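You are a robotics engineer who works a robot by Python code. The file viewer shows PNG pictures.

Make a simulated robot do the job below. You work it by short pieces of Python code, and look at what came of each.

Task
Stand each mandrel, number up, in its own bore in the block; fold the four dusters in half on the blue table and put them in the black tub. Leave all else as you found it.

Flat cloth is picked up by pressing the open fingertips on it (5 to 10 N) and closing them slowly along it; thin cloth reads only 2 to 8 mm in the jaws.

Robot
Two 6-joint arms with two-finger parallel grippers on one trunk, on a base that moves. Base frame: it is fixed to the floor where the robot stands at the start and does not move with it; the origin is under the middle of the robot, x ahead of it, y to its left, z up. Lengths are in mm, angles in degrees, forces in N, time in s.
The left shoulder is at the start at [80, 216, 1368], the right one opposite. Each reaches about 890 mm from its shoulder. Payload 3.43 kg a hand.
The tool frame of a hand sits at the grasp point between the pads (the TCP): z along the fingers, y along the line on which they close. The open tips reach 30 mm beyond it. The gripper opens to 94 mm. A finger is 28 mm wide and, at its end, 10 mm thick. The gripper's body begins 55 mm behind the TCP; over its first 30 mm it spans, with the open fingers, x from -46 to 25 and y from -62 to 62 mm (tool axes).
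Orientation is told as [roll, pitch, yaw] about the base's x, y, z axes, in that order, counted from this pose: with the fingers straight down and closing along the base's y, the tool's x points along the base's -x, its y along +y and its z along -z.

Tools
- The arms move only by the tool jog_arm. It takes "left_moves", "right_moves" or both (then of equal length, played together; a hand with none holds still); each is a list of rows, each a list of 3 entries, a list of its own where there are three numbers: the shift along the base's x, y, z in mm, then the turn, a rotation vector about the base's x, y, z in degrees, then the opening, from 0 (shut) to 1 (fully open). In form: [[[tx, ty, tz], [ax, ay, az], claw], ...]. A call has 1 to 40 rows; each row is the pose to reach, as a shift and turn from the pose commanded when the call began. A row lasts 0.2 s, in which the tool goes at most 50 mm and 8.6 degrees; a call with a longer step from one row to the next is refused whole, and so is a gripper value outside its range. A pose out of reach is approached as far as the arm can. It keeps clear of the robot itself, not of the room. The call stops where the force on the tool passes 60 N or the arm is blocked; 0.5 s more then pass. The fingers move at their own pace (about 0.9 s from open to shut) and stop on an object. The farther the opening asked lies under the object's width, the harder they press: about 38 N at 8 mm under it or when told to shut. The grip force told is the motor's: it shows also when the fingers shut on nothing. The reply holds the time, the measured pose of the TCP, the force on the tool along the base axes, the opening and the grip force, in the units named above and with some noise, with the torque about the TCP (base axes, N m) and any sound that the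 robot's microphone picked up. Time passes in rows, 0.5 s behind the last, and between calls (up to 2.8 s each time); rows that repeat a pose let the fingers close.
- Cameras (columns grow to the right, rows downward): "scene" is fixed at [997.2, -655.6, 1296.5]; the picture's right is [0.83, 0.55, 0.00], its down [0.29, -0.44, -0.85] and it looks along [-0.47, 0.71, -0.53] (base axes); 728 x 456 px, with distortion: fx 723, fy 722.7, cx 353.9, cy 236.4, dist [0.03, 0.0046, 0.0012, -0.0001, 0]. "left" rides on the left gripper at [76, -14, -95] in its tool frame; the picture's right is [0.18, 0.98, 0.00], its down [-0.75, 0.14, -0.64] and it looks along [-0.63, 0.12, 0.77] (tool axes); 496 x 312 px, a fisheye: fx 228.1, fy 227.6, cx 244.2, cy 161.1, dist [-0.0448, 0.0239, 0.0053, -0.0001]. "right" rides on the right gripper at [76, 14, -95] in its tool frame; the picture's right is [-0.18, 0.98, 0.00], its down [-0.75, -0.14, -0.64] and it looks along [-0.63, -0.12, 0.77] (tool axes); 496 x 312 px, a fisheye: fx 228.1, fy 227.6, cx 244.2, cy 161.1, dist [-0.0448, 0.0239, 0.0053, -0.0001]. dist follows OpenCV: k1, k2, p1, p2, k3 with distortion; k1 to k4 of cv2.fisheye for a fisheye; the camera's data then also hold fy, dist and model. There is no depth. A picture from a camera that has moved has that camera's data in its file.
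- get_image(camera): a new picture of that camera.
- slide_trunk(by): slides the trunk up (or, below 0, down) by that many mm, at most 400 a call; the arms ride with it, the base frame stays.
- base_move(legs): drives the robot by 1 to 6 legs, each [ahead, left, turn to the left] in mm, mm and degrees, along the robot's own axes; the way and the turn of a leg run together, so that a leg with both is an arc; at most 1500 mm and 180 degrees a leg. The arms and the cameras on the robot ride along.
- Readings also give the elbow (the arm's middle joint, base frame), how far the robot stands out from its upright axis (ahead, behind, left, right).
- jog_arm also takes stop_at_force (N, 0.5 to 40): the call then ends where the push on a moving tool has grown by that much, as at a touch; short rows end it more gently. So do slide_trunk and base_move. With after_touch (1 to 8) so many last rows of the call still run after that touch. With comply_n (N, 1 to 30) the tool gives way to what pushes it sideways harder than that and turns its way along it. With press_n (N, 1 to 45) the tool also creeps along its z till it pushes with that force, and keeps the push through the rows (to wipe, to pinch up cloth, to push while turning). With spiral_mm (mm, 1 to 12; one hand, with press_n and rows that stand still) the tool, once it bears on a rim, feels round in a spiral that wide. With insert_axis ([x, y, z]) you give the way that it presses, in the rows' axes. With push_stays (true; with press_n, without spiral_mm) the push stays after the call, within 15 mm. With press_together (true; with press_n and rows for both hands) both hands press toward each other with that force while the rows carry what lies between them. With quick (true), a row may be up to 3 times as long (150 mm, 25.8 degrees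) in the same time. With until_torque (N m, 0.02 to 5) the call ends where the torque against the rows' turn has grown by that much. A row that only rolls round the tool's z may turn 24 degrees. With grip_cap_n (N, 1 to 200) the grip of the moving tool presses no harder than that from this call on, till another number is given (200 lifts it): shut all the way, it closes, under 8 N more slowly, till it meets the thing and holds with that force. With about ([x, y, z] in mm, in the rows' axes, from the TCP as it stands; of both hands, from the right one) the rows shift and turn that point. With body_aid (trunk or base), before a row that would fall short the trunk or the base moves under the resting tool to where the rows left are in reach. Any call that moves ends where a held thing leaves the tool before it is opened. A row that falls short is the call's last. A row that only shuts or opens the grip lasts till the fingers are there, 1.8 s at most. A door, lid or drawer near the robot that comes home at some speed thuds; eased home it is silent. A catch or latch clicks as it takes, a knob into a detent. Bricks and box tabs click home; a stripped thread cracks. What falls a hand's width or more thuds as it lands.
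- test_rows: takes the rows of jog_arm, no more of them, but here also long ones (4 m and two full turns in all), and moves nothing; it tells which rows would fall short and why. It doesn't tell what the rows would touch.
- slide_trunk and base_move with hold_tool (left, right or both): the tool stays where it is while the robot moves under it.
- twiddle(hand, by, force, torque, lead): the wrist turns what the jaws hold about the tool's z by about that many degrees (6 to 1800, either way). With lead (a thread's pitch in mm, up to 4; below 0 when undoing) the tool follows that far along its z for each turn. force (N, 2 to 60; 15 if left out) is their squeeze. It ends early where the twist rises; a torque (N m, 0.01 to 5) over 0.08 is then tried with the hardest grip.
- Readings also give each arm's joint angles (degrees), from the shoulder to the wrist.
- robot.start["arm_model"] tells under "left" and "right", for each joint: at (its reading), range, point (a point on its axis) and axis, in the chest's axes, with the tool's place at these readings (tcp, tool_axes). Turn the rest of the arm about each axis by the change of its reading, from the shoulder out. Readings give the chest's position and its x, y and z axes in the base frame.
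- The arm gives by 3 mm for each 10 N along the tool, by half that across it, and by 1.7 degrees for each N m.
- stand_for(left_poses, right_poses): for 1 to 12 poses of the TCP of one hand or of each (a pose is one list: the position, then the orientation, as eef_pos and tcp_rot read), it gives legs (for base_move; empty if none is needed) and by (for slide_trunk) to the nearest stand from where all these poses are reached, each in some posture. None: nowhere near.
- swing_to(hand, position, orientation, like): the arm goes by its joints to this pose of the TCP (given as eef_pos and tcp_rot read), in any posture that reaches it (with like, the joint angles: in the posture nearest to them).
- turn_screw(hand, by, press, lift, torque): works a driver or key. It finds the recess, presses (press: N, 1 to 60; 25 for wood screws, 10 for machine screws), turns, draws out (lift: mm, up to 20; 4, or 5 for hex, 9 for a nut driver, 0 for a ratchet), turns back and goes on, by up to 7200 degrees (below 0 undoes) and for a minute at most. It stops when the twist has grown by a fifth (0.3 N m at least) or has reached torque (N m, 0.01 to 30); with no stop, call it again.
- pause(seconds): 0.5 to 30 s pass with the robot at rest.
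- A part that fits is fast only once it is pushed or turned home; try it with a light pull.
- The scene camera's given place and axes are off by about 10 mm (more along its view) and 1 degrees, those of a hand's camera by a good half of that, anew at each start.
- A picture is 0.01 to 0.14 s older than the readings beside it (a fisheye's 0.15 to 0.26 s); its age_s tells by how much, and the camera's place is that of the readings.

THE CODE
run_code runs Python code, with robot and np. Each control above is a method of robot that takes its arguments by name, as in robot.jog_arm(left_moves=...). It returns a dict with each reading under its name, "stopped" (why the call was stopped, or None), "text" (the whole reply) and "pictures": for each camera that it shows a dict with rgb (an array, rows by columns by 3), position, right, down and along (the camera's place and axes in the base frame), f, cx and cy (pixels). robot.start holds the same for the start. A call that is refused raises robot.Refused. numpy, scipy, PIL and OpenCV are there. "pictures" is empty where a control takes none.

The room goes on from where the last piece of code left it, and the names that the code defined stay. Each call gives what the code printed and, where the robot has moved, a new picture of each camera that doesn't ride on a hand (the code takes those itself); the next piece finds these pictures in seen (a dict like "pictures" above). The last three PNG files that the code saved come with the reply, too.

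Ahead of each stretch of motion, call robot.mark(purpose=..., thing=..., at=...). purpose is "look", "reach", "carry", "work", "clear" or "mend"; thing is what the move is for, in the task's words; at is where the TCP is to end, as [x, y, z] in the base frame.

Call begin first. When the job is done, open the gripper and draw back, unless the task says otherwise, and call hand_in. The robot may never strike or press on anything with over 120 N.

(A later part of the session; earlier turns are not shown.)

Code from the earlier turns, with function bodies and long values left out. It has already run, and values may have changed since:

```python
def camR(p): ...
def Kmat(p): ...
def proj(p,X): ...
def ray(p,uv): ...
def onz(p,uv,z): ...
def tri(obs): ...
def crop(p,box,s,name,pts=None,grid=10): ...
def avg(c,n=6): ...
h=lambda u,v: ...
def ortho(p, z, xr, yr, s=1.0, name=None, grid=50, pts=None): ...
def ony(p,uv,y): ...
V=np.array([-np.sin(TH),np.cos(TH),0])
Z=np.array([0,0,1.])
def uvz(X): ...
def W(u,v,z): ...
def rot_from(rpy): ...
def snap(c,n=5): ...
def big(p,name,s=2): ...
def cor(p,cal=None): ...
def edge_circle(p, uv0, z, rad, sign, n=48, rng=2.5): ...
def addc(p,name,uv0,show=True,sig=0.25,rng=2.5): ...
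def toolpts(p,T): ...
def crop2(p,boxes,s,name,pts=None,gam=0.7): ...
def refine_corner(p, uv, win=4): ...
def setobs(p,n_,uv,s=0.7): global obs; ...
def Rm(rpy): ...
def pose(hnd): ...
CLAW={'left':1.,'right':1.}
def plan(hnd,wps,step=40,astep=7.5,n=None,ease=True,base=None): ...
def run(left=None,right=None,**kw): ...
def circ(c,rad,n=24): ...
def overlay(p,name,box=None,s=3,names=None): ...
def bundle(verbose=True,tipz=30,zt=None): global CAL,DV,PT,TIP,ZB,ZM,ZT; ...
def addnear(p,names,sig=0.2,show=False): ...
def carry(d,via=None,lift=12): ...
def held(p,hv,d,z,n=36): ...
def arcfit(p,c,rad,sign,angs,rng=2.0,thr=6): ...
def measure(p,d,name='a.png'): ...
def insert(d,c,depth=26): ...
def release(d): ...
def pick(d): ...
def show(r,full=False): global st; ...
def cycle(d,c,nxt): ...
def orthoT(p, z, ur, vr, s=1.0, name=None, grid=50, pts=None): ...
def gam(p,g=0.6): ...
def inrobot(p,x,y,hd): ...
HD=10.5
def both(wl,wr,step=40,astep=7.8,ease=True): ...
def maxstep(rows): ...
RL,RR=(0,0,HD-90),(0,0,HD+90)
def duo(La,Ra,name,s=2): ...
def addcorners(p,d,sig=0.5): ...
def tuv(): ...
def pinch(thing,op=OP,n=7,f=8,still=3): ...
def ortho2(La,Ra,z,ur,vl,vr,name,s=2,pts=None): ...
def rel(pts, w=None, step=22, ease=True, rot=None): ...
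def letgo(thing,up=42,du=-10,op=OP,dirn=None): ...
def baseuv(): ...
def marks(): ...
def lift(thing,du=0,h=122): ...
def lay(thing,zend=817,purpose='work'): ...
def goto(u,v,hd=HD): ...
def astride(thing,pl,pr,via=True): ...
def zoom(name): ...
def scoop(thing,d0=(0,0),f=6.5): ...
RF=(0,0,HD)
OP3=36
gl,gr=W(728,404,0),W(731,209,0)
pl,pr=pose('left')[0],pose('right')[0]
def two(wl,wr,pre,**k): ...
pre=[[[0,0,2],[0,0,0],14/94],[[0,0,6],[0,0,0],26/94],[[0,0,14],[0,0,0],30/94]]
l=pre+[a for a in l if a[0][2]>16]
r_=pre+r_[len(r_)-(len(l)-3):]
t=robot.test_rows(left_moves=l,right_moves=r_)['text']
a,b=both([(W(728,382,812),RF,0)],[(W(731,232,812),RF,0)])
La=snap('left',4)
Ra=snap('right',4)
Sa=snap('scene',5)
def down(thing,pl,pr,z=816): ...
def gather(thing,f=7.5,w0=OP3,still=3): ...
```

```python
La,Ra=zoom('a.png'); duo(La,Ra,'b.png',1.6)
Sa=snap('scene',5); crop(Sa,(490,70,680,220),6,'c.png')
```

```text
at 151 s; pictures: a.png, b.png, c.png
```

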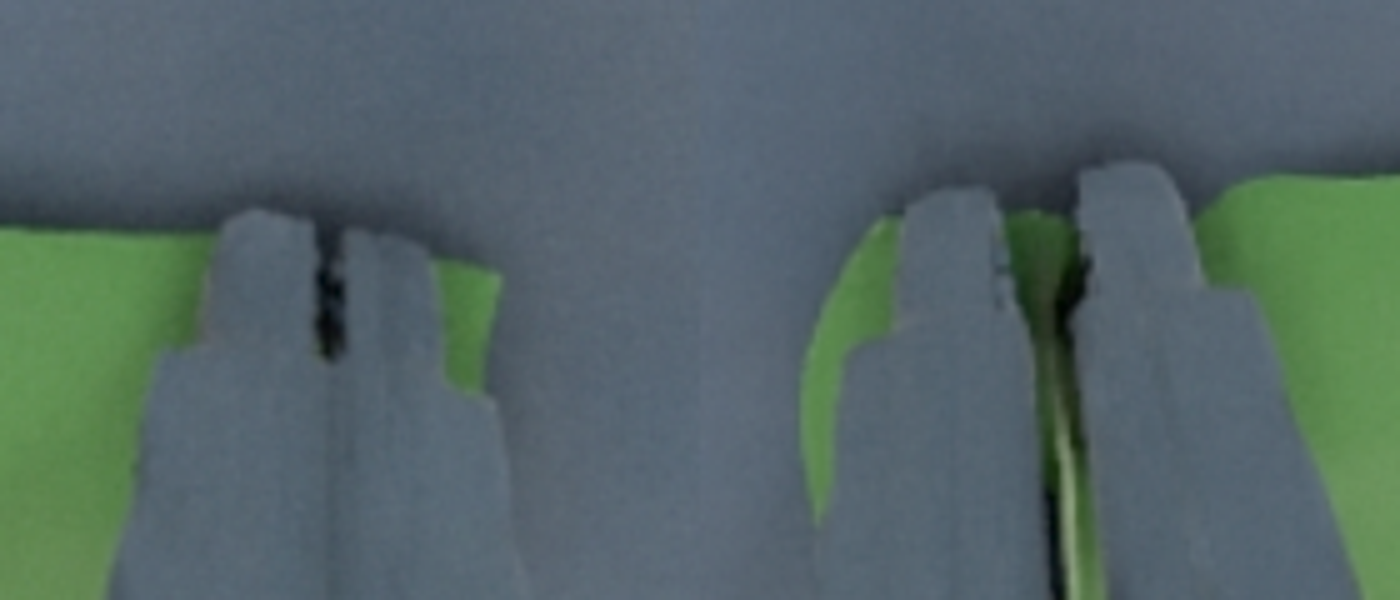

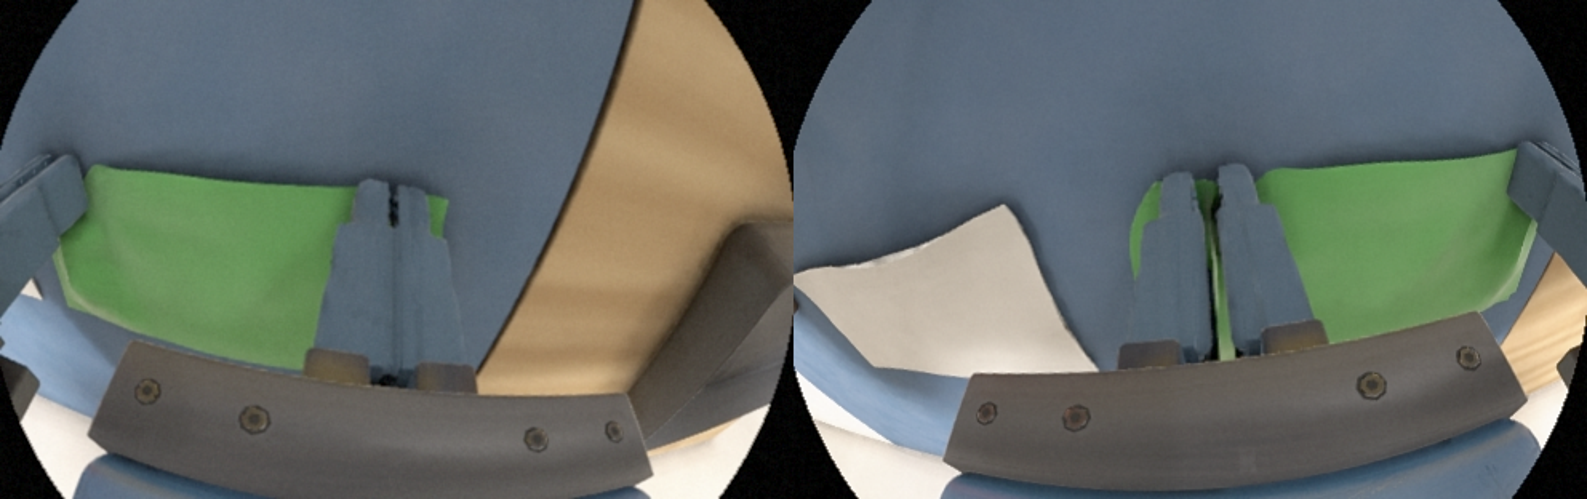

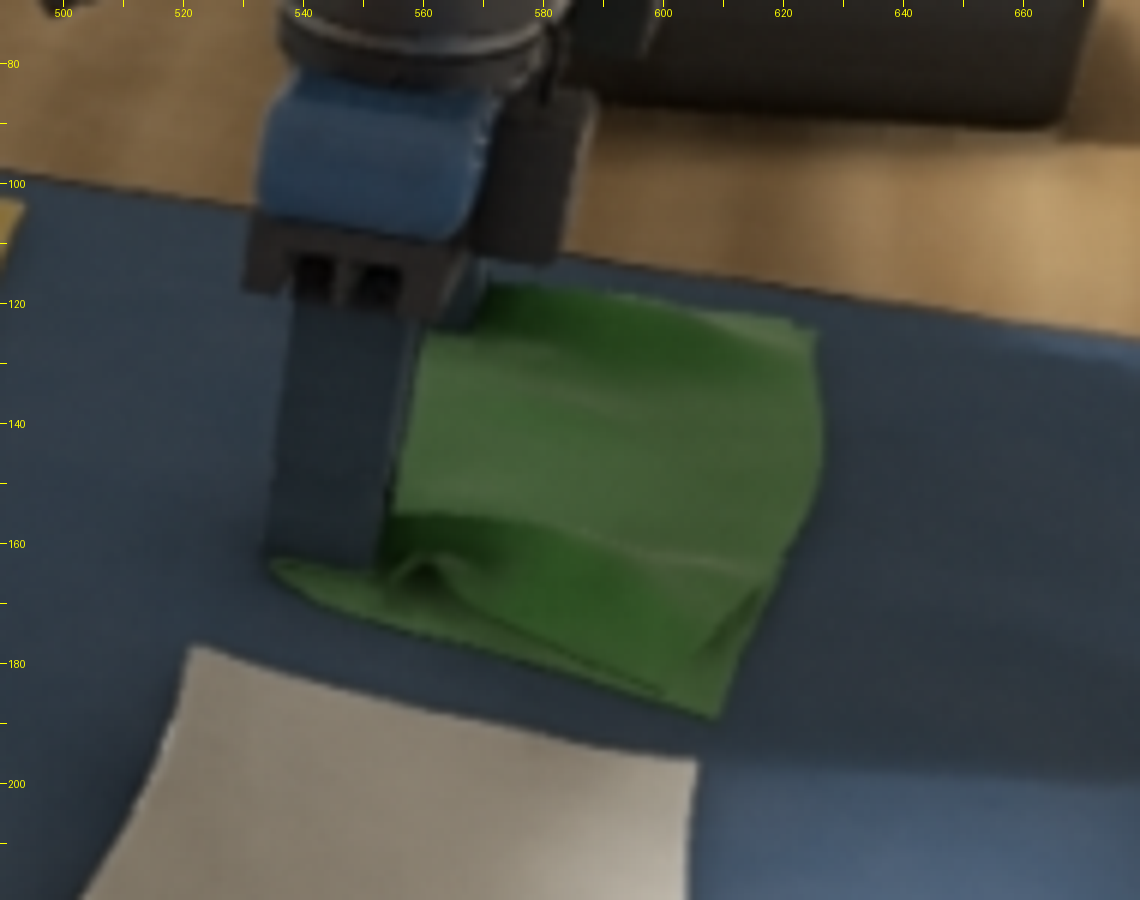

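```python
La=snap('left',8);Ra=snap('right',8)
ortho2(La,Ra,ZT+4,(690,870),(220,450),(160,390),'a.png',3,list(tuv()))
crop(gam(Ra,.7),(195,90,320,240),7,'b.png'); crop(gam(La,.7),(190,95,310,190),8,'c.png')
```

```text
at 151 s; pictures: a.png, b.png, c.png
```

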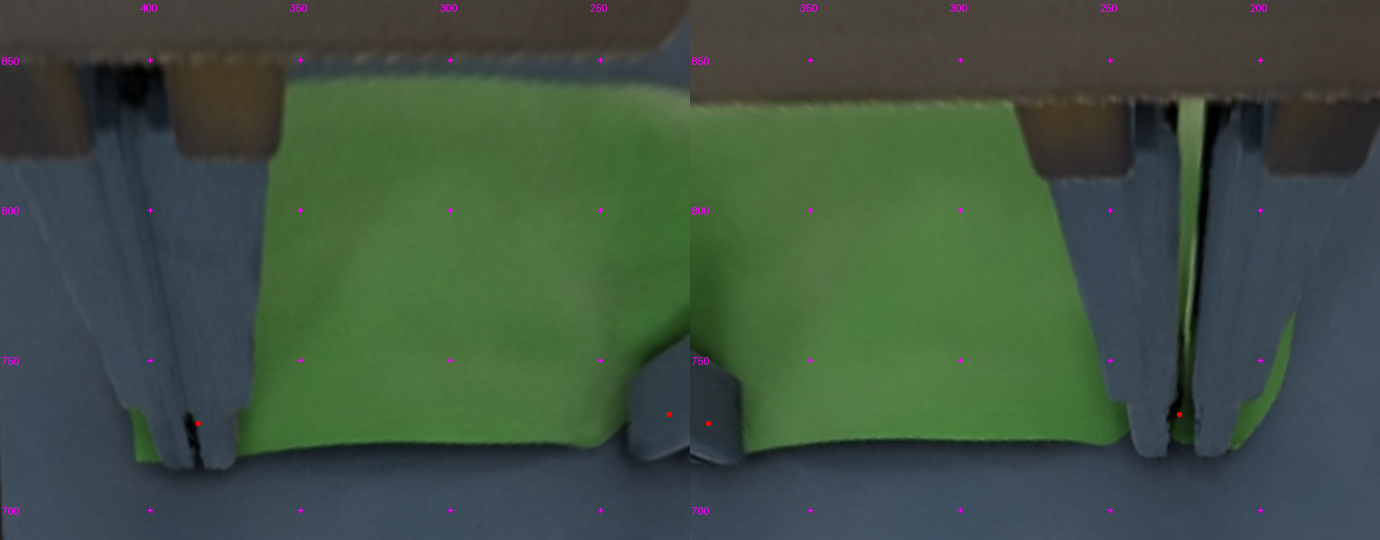

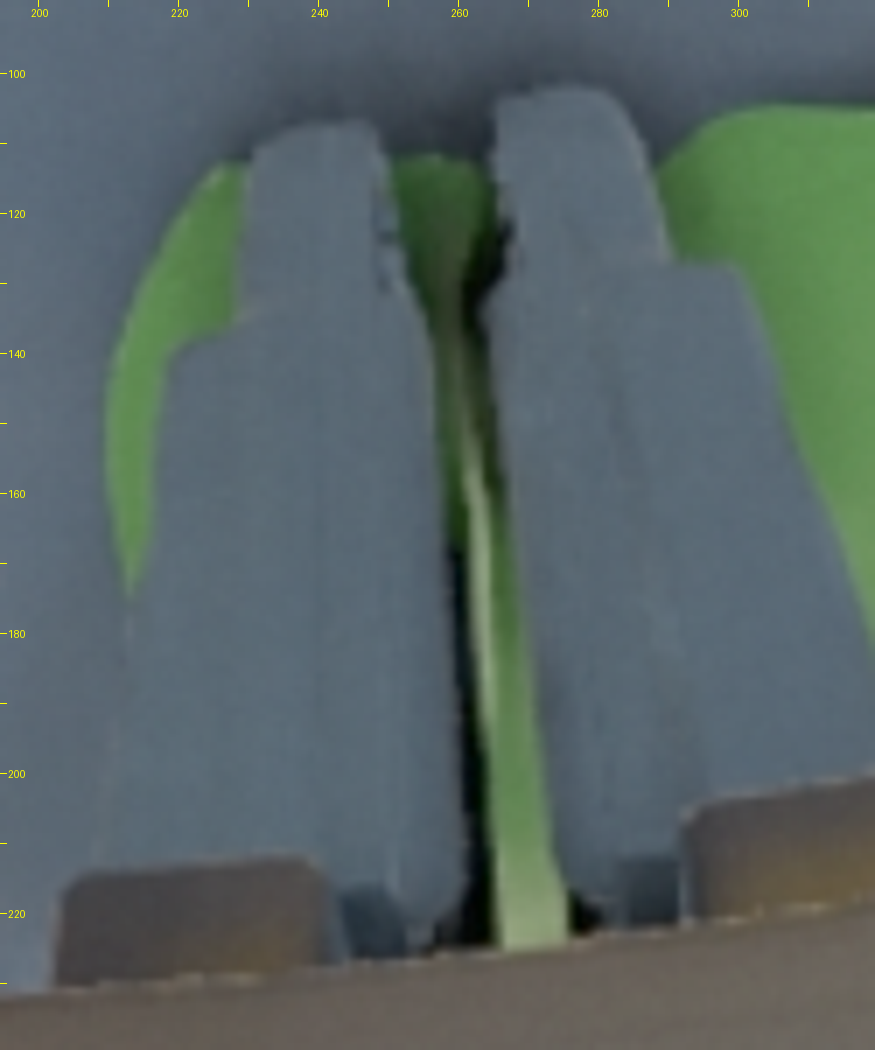

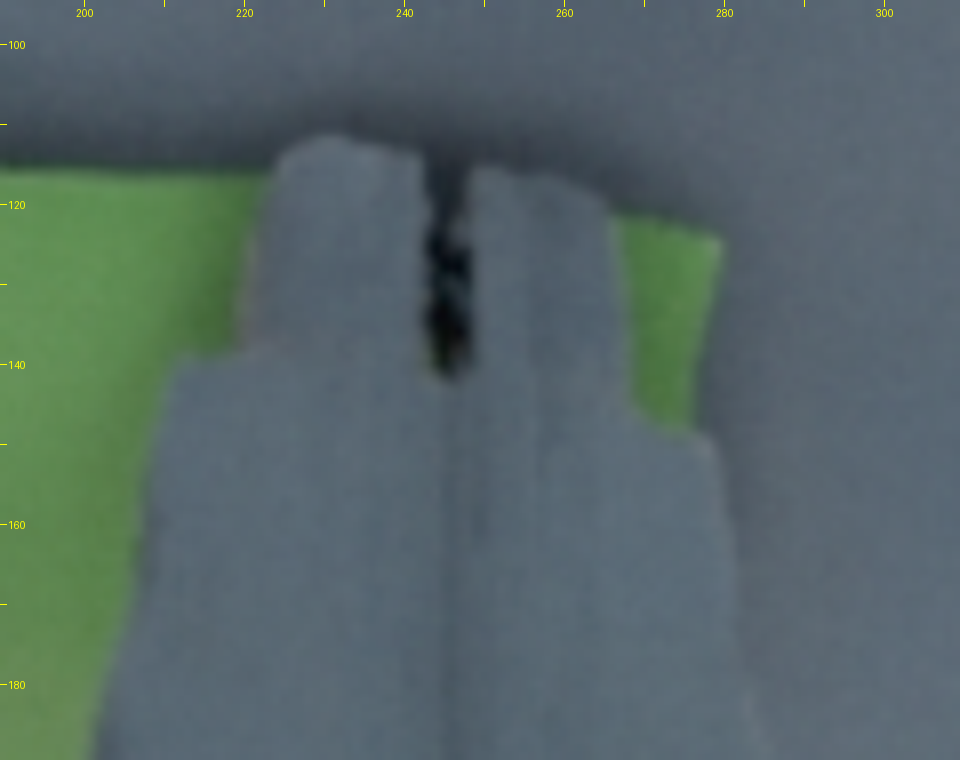

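```python
robot.mark(purpose='carry',thing='green duster',at=(pose('right')[0]+W(40,0,128)).tolist())
l,r_=rel([(0,0,6),(8,0,45),(40,0,128)],step=14)
r=run(l,r_); print(tuv())
```

```text
left [686.2 517.6 935.9] [-0.1  0.3 10.6] F [-0.9 -0.7 -2. ] w 2.0 g 38.0 q [-15.3, 23.5, 0.0, 71.6, 0.2, -95.4, 15.6]
right [716.4 365.1 935.2] [-0.2 -0.1 10.9] F [-0.9 -0.2 -1.2] w 2.0 g 38.1 q [-16.7, 24.4, 0.0, 70.2, -0.2, -94.5, 16.1]
  t 154.1 stopped None chest [151.0, 335.2, 1467.1]
[[769.  383.9 935.9]
 [770.9 228.4 935.2]]
at 154 s; pictures: scene
```

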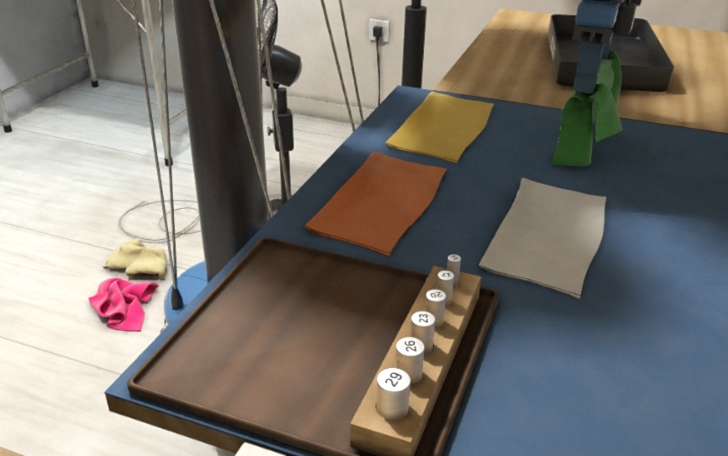

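```python
La=snap('left',4);Ra=snap('right',4); duo(La,Ra,'b.png',1.6)
Sa=snap('scene',5); crop(Sa,(490,0,700,220),5,'c.png')
```

```text
at 155 s; pictures: b.png, c.png
```

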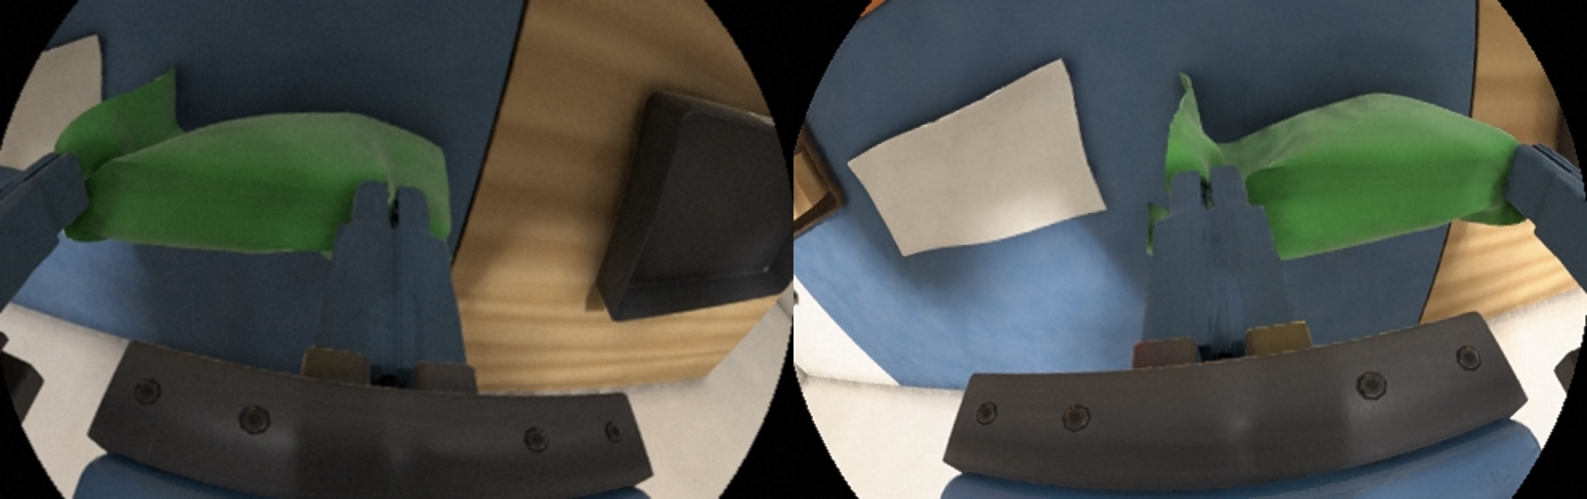

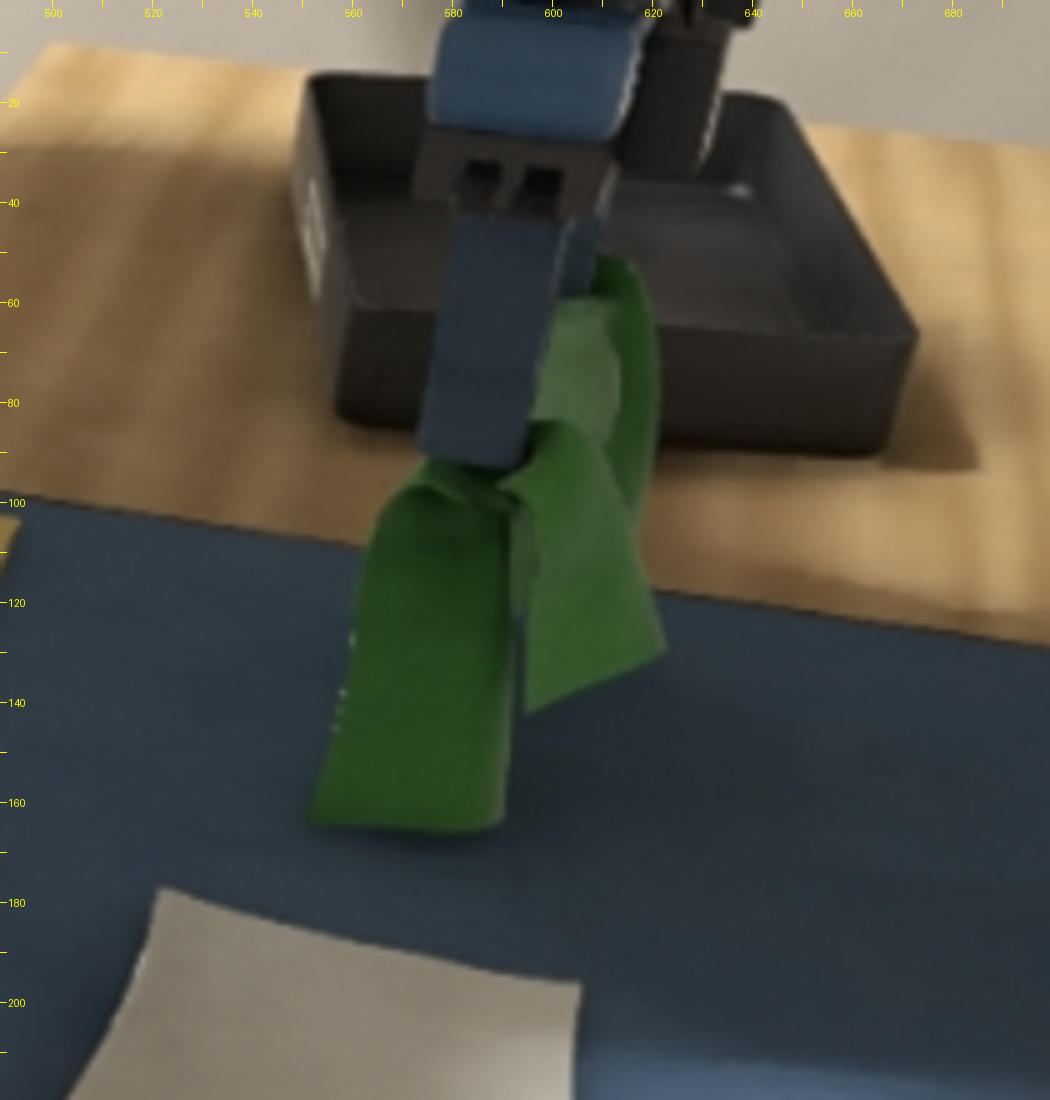

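```python
X,e=tri([(cor(Ra),(244.5,45.6)),(cor(La),(109,42)),(cor(Sa),(551.5,164))]); print('flap corner',uvz(X),e)
robot.mark(purpose='mend',thing='green duster',at=(pose('right')[0]+W(75,-8,22)).tolist())
l,r_=rel([(20,0,18),(75,-8,22)],step=16)
t=robot.test_rows(left_moves=l,right_moves=r_)['text']; assert t.startswith('every'),t
r=run(l,r_); print(tuv())
```

```text
flap corner [[745.3 221.9 781.2]] [1.9, 1.1, 1.5]
left [762.  523.  957.7] [-0.1  0.3 10.6] F [-1.3  0.  -1. ] w 2.0 g 37.6 q [-14.1, 39.0, 0.0, 49.4, 0.2, -88.7, 14.3]
right [792.  370.3 957.7] [-0.1 -0.1 10.9] F [ 0.7 -1.4 -0.9] w 2.0 g 37.9 q [-13.7, 38.9, 0.0, 49.5, -0.2, -88.4, 13.2]
  t 157.3 stopped None chest [151.0, 335.0, 1467.1]
[[844.5 375.4 957.7]
 [846.2 219.8 957.7]]
at 157 s; pictures: scene
```

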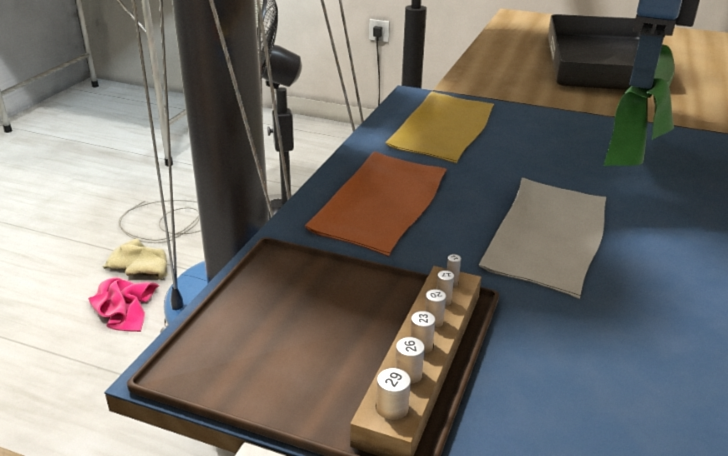

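```python
La=snap('left',4);Ra=snap('right',4); duo(La,Ra,'b.png',1.6)
Sa=snap('scene',5); crop(gam(Sa,.8),(540,20,728,220),5,'c.png')
```

```text
at 159 s; pictures: b.png, c.png
```

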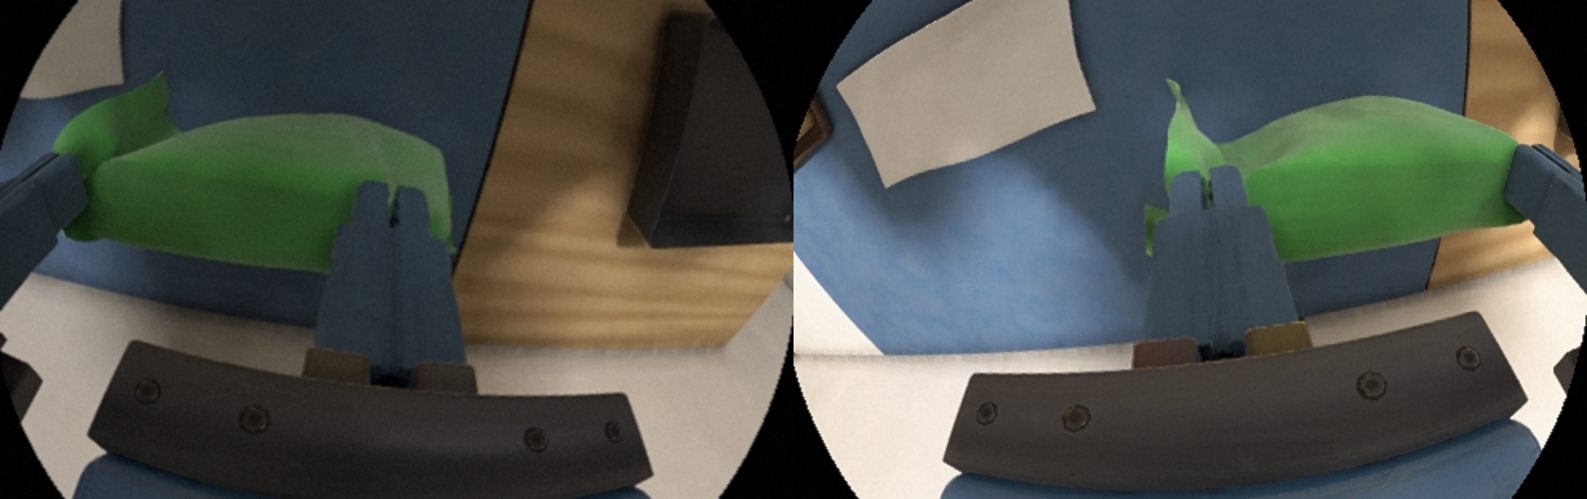

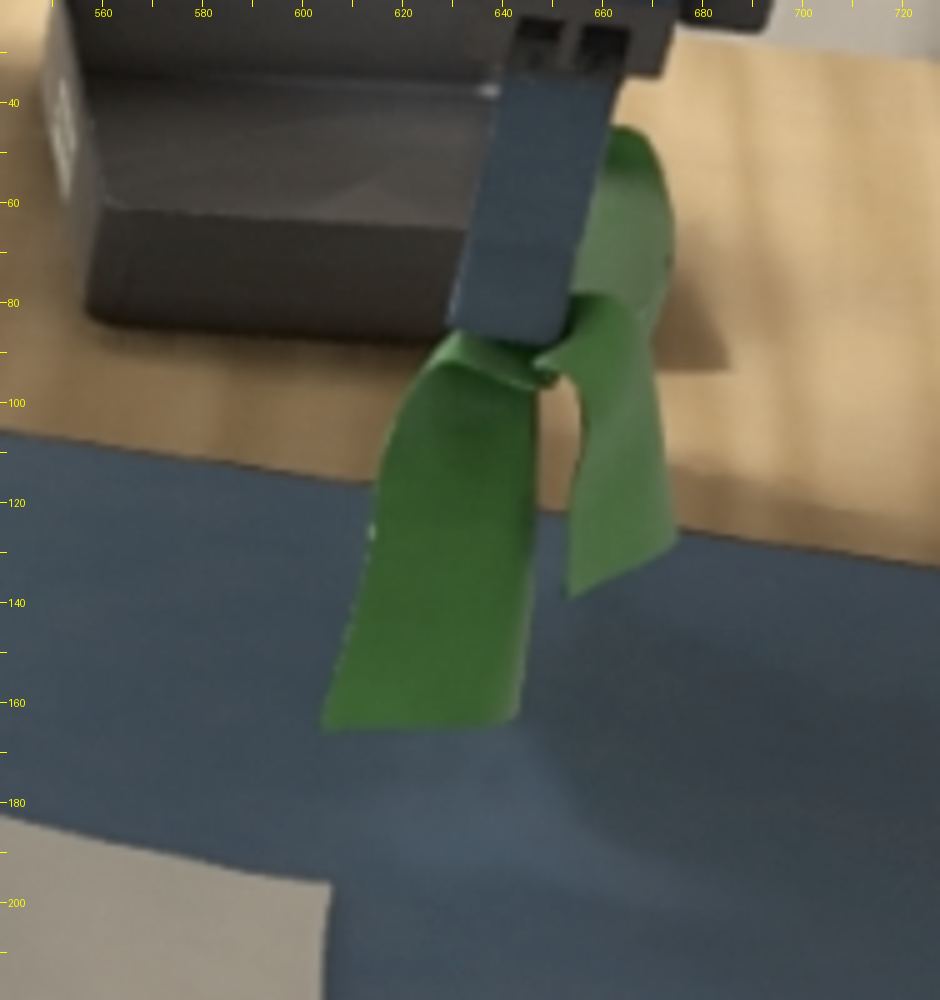

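```python
robot.mark(purpose='mend',thing='green duster',at=(pose('right')[0]+W(-150,10,-141)).tolist())
l,r_=rel([(0,0,-18),(-10,14,-31),(-42,22,-50)],step=10)
r=run(l,r_); print(tuv())
La=snap('left',2);Ra=snap('right',2); duo(La,Ra,'b.png',1.6)
Sa=snap('scene',3); crop(gam(Sa,.8),(520,40,728,220),5,'c.png')
```

```text
left [715.4 537.2 907.7] [-0.1  0.3 10.6] F [0.3 0.  0.6] w 2.0 g 38.2 q [-12.9, 29.7, 0.0, 56.5, 0.2, -86.5, 13.1]
right [746.4 385.  907.6] [-0.1 -0.2 10.9] F [ 0.5 -2.5  0.5] w 2.0 g 38.4 q [-17.1, 32.5, 0.0, 51.7, -0.2, -84.1, 16.6]
  t 160.9 stopped None chest [150.8, 335.0, 1467.1]
[[801.3 397.8 907.7]
 [804.1 242.5 907.6]]
at 161 s; pictures: scene, b.png, c.png
```

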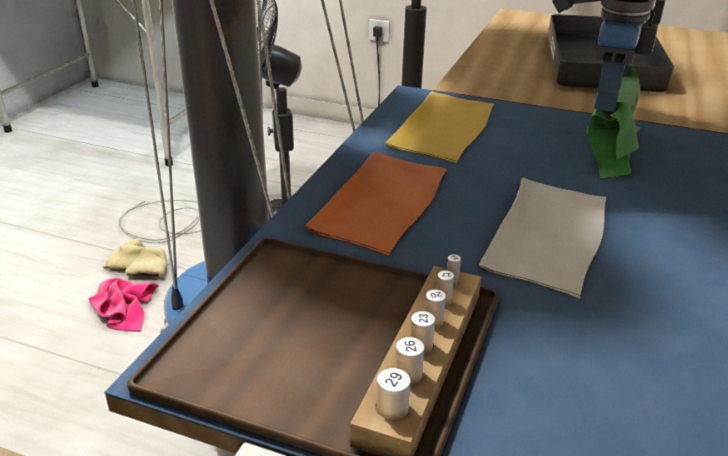

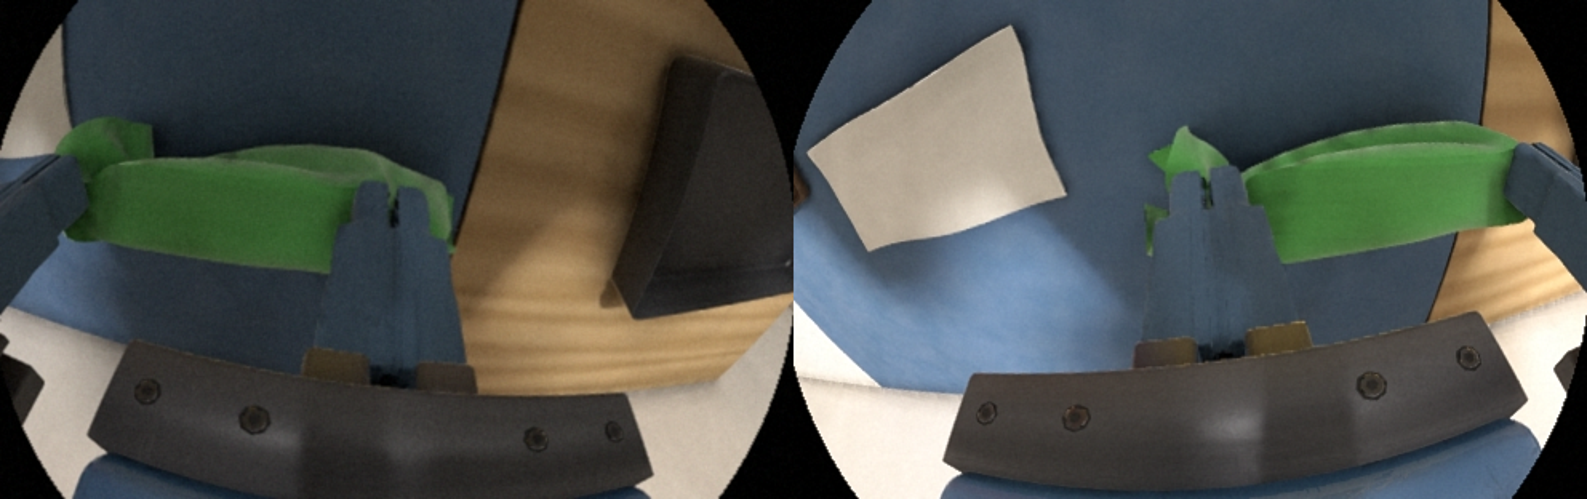

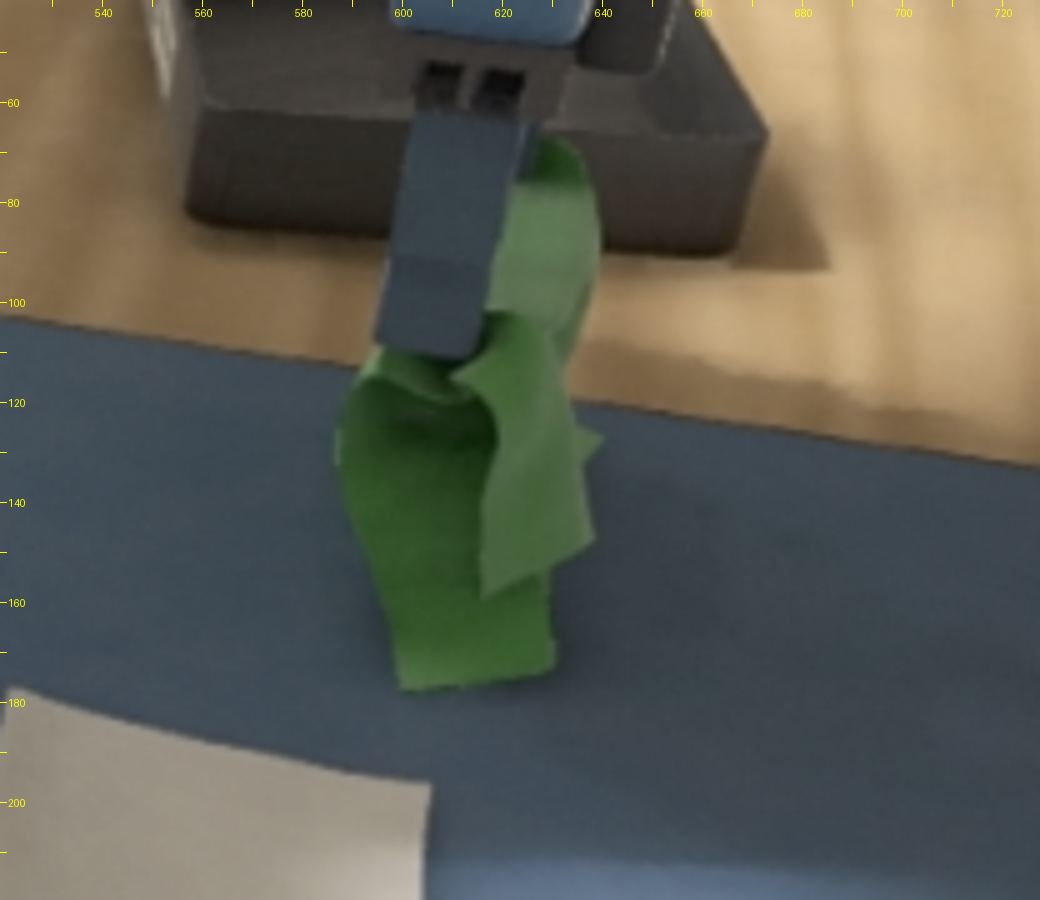

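```python
l,r_=rel([(-30,0,-9),(-70,-4,-45),(-120,-8,-91)],step=14)
r=run(l,r_); print(tuv())
La=snap('left',2);Ra=snap('right',2); duo(La,Ra,'b.png',1.6)
Sa=snap('scene',4); crop(gam(Sa,.8),(470,60,680,220),6,'c.png')
```

```text
left [599.4 506.9 816.9] [-0.1  0.3 10.6] F [ 1.  -1.6 -0.5] w 2.0 g 38.0 q [-17.8, 11.5, 0.0, 67.4, 0.2, -79.1, 18.0]
right [631.6 355.5 818.6] [-0.1 -0.6 10.9] F [ 2.5 -0.4  3.2] w 2.0 g 38.0 q [-20.8, 13.1, 0.0, 65.5, -0.3, -78.1, 20.3]
  t 164.4 stopped None chest [150.6, 335.0, 1467.2]
[[681.7 389.2 816.9]
 [685.8 234.4 818.6]]
at 164 s; pictures: scene, b.png, c.png
```

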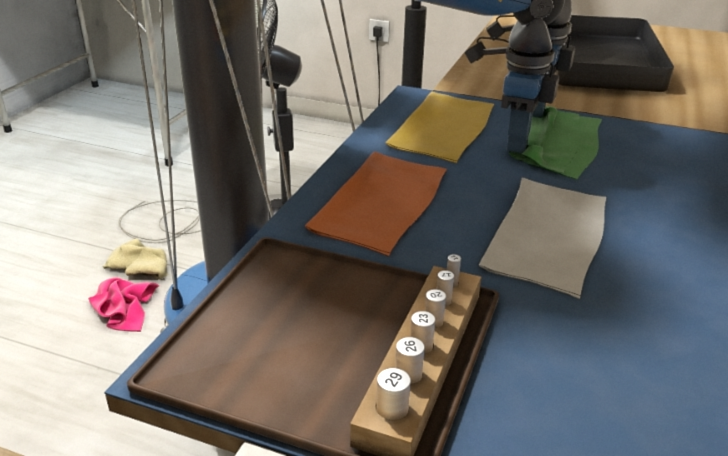

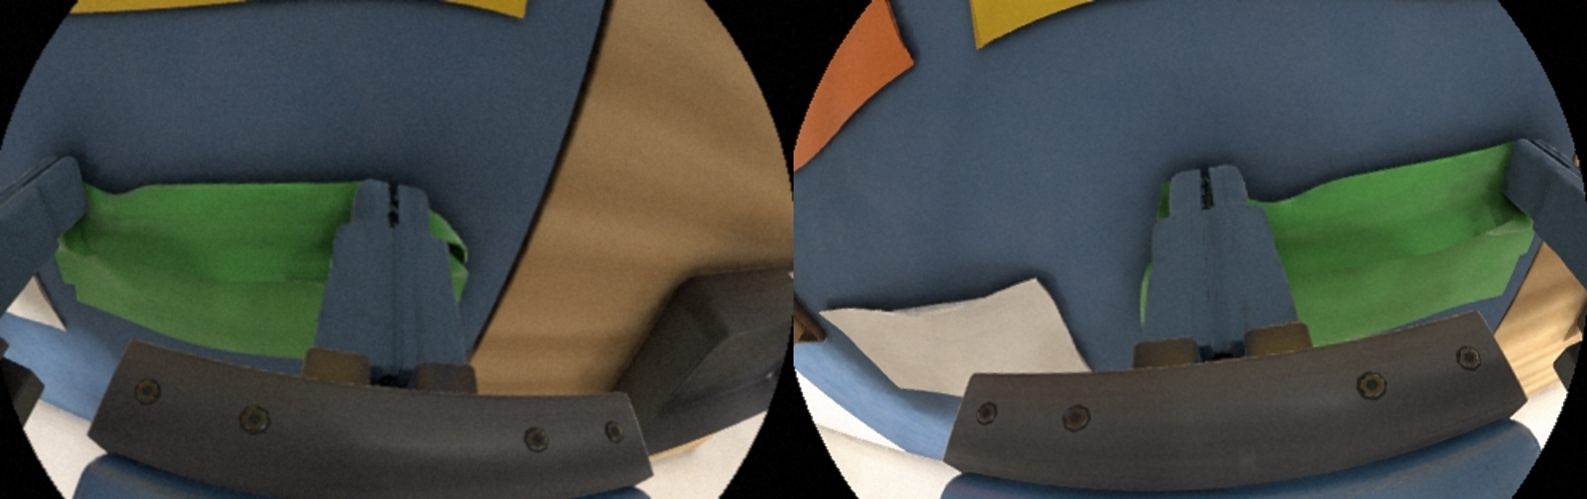

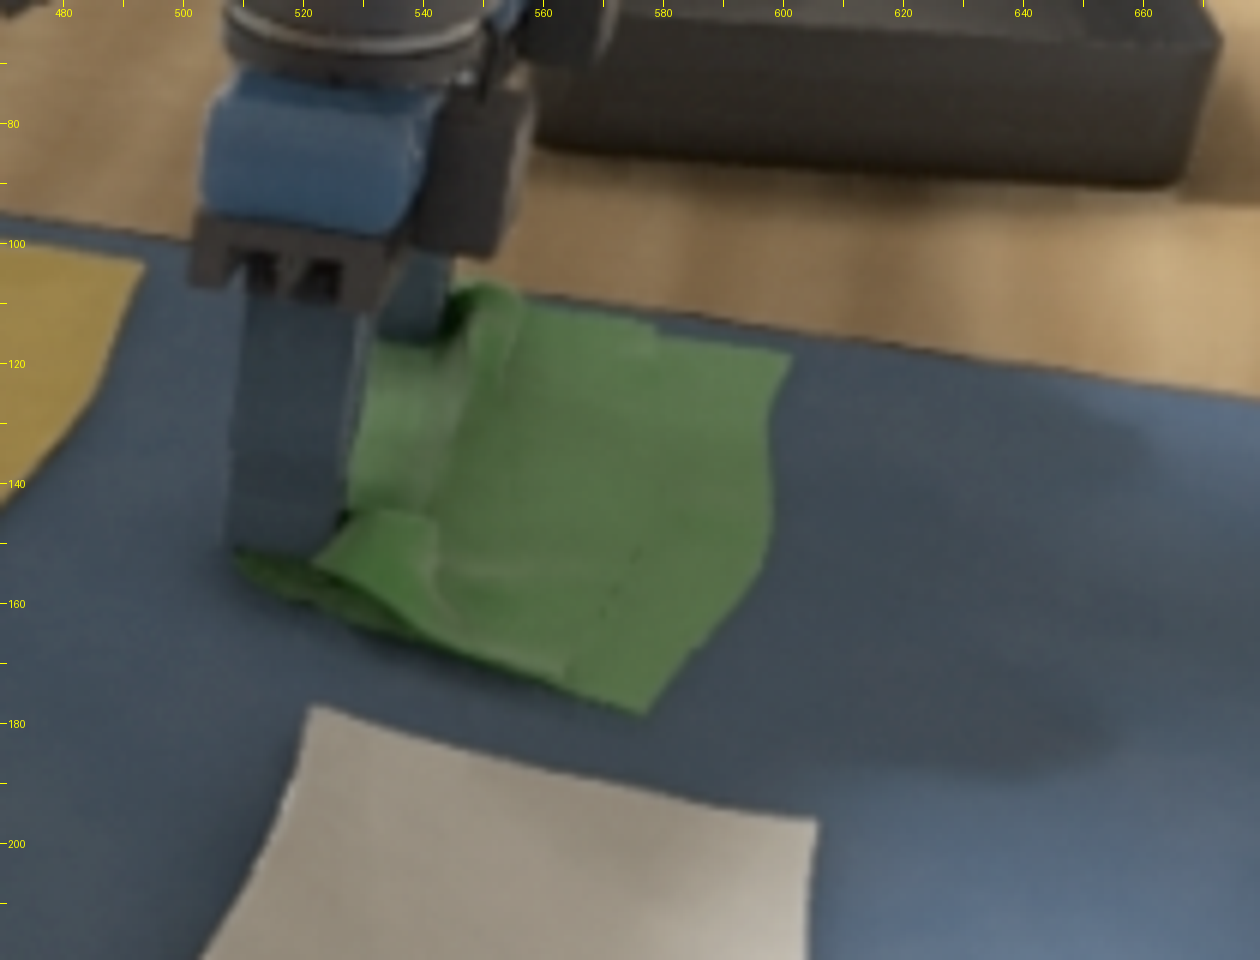

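```python
robot.mark(purpose='mend',thing='green duster',at=(pose('right')[0]-16*V).tolist())
seq=[(0,0)]*3+[(w/2-1,w) for w in(8,14,20,26,32)]+[(15,32)]
def rows(sg): return [[(sg*s*V).tolist(),[0,0,0],float(w/94)] for s,w in seq]
r=run(rows(1),rows(-1),press_n=4); print(tuv())
robot.mark(purpose='clear',thing='green duster',at=(pose('right')[0]+55*Z).tolist())
up=[[[0,0,z],[0,0,0],32/94] for z in(6,20,40,55)]
r=run(up,up); print(tuv())
```

```text
left [596.9 522.5 815.8] [-0.2  0.  10.3] F [ 0.5 -0.1 -0.1] w 32.0 g 0.1 q [-15.7, 10.6, 0.0, 68.4, 0.2, -79.0, 15.7]
right [633.  340.3 816.5] [ 0.   0.  10.7] F [ 1.7 -1.1 -0.4] w 32.0 g 0.1 q [-18.8, 12.3, 0.0, 66.3, 0.0, -78.5, 18.4]
  t 166.7 stopped None chest [151.0, 335.0, 1467.0]
[[682.1 405.  815.8]
 [684.4 219.2 816.5]]
left [596.  522.3 871.2] [-0.2  0.1 10.3] F [-0.5 -0.3 -0.6] w 32.0 g 0.1 q [-15.7, 8.4, 0.0, 81.4, 0.2, -89.9, 15.7]
right [632.7 339.8 871.5] [ 0.  -0.1 10.7] F [ 1.  -2.  -2.1] w 32.0 g 0.1 q [-18.7, 10.1, 0.0, 79.4, 0.0, -89.4, 18.3]
  t 168.0 stopped None chest [150.7, 335.0, 1467.1]
[[681.2 404.9 871.2]
 [684.  218.8 871.5]]
at 168 s; pictures: scene
```

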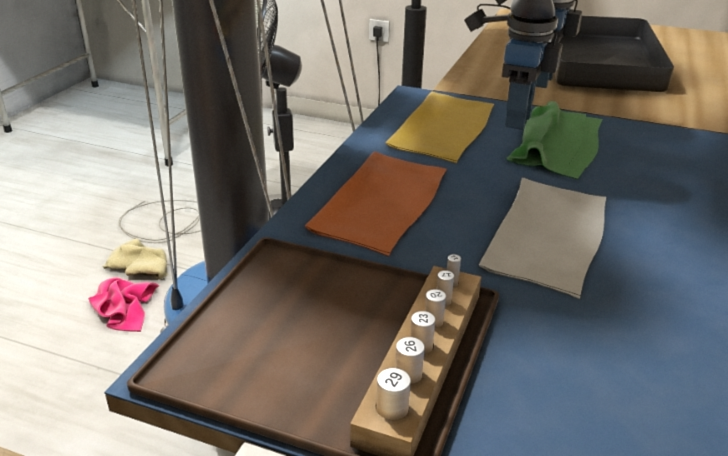

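```python
La=snap('left',6);Ra=snap('right',6); duo(La,Ra,'b.png',1.6)
ortho2(La,Ra,ZT+4,(640,860),(270,480),(150,360),'a.png',3.2,list(tuv()))
Sa=snap('scene',6); crop(gam(Sa,.8),(470,60,680,220),6,'c.png')
```

```text
at 168 s; pictures: b.png, a.png, c.png
```

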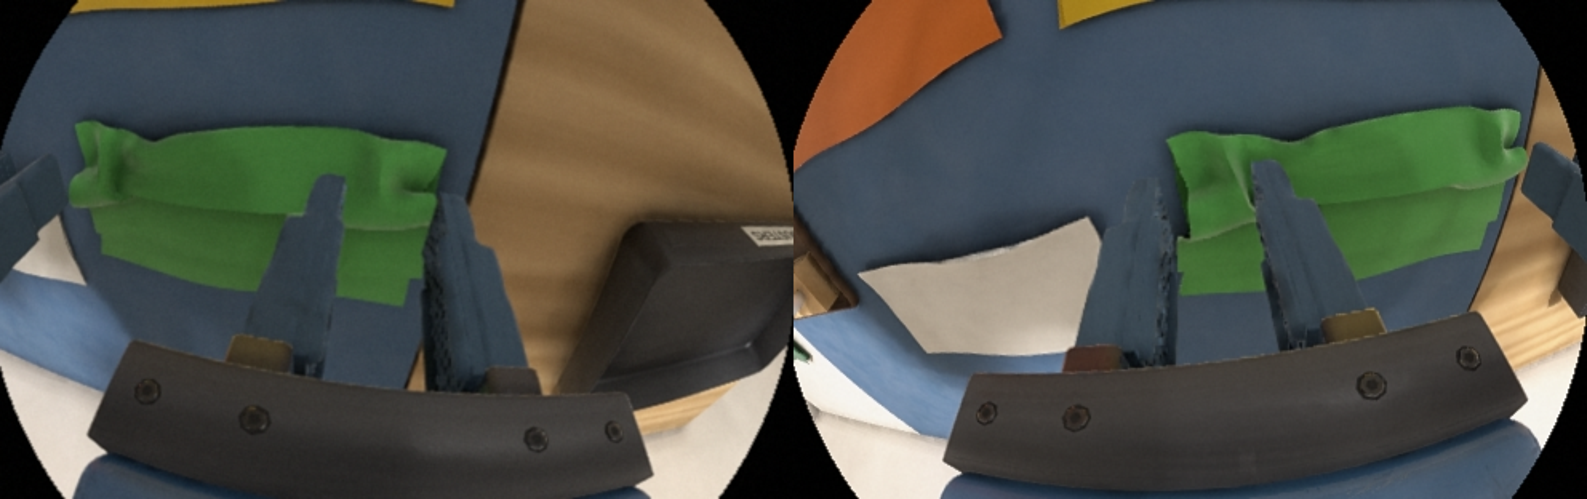

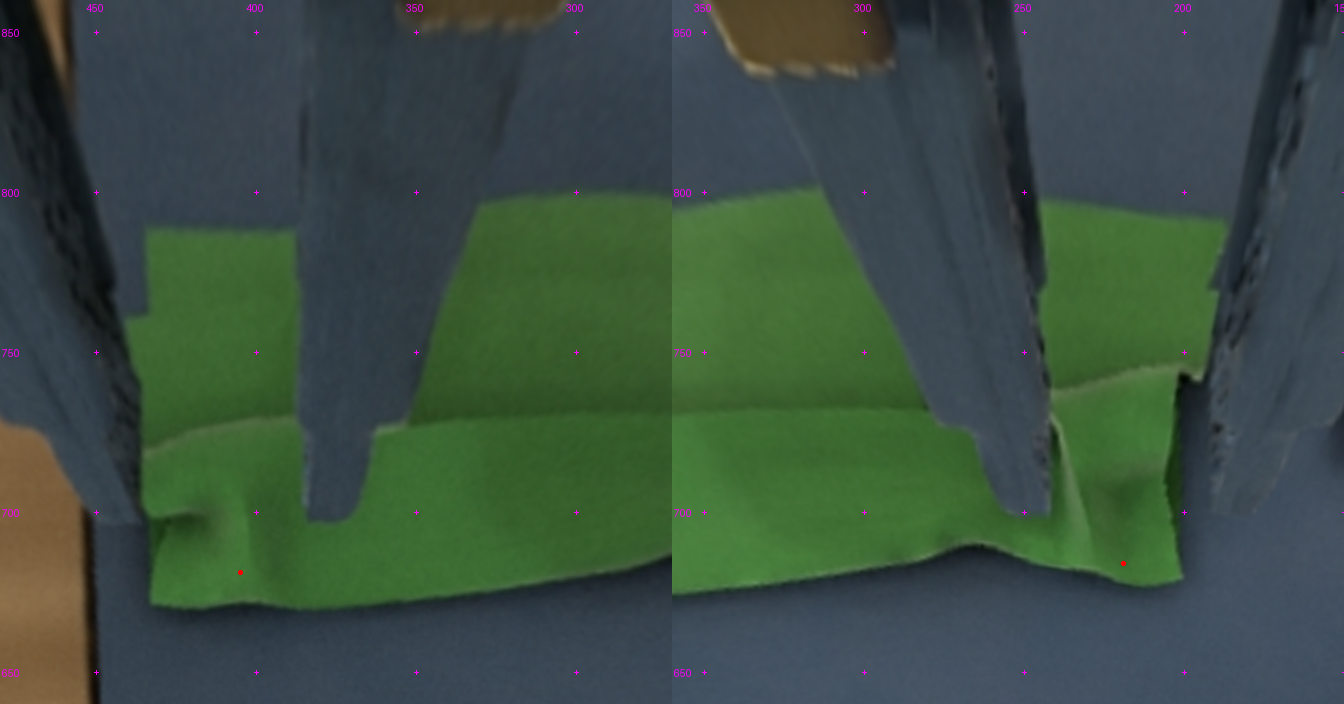

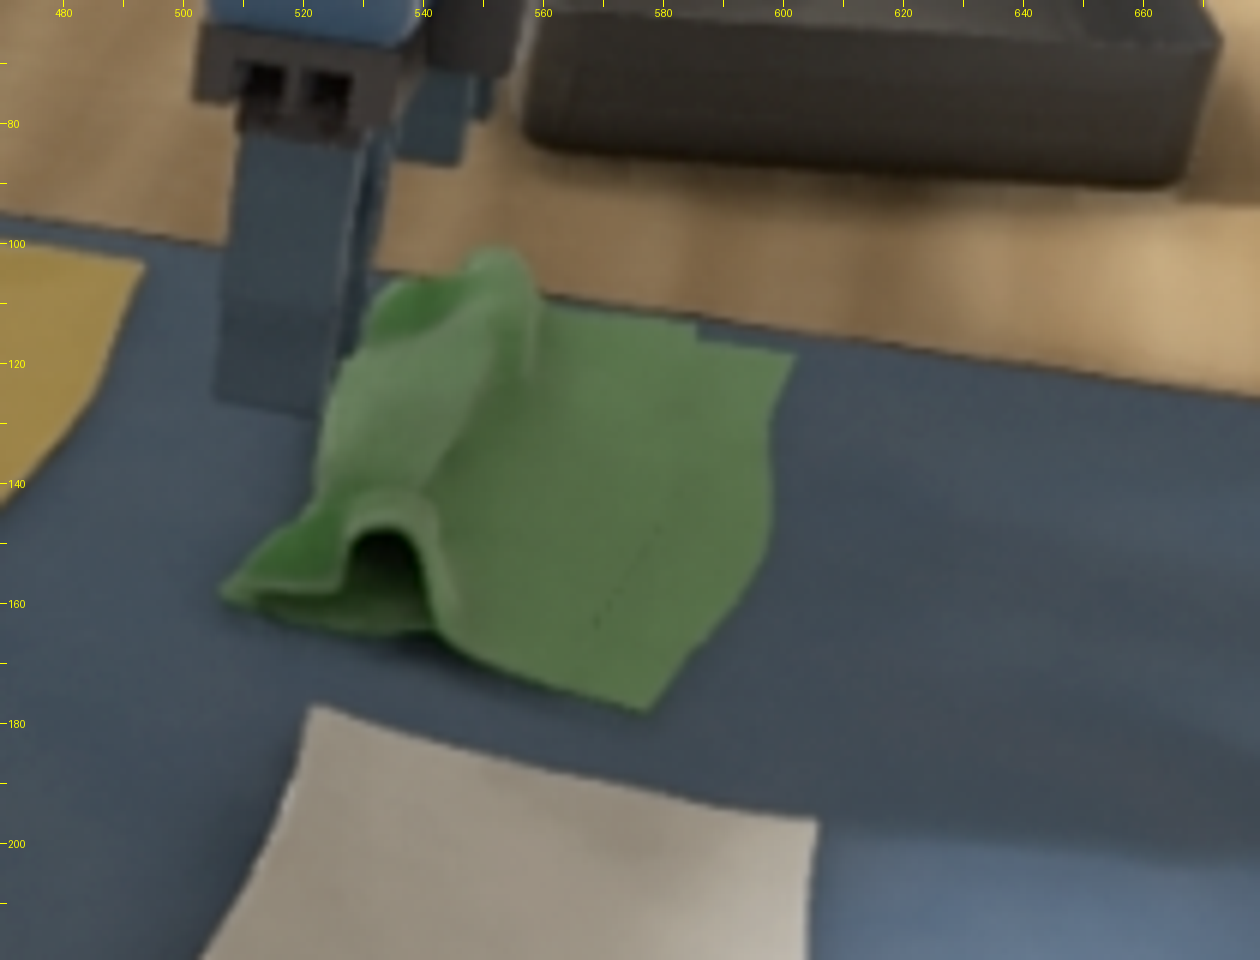

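```python
gl,gr=W(749,421,0),W(757,208,0)
l,r_=both([(gl+852*Z,(0,0,HD-78),4),(gl+835*Z,RL,0),(gl+815*Z,RL,0)],[(gr+852*Z,(0,0,HD+78),4),(gr+835*Z,RR,0),(gr+815*Z,RR,0)],step=14)
t=robot.test_rows(left_moves=l,right_moves=r_)['text']; assert t.startswith('every'),t
robot.mark(purpose='mend',thing='green duster',at=(gr+812*Z).tolist())
r=run(l,r_); print(tuv())
```

```text
left [661.2 550.4 815. ] [ -0.2  -0.1 -79.6] F [ 0.1 -0.8  0.1] w 0.0 g 28.2 q [-11.6, 23.5, 0.0, 49.4, 0.1, -72.9, -78.2]
right [706.7 342.5 814.8] [  0.3   0.2 100.5] F [-0.2 -1.4  0.6] w 0.0 g 30.1 q [-14.8, 27.2, 0.0, 43.2, -0.1, -70.7, -75.4]
  t 171.6 stopped None chest [151.2, 335.2, 1467.1]
[[750.4 420.7 815. ]
 [757.3 208.  814.8]]
at 172 s; pictures: scene
```

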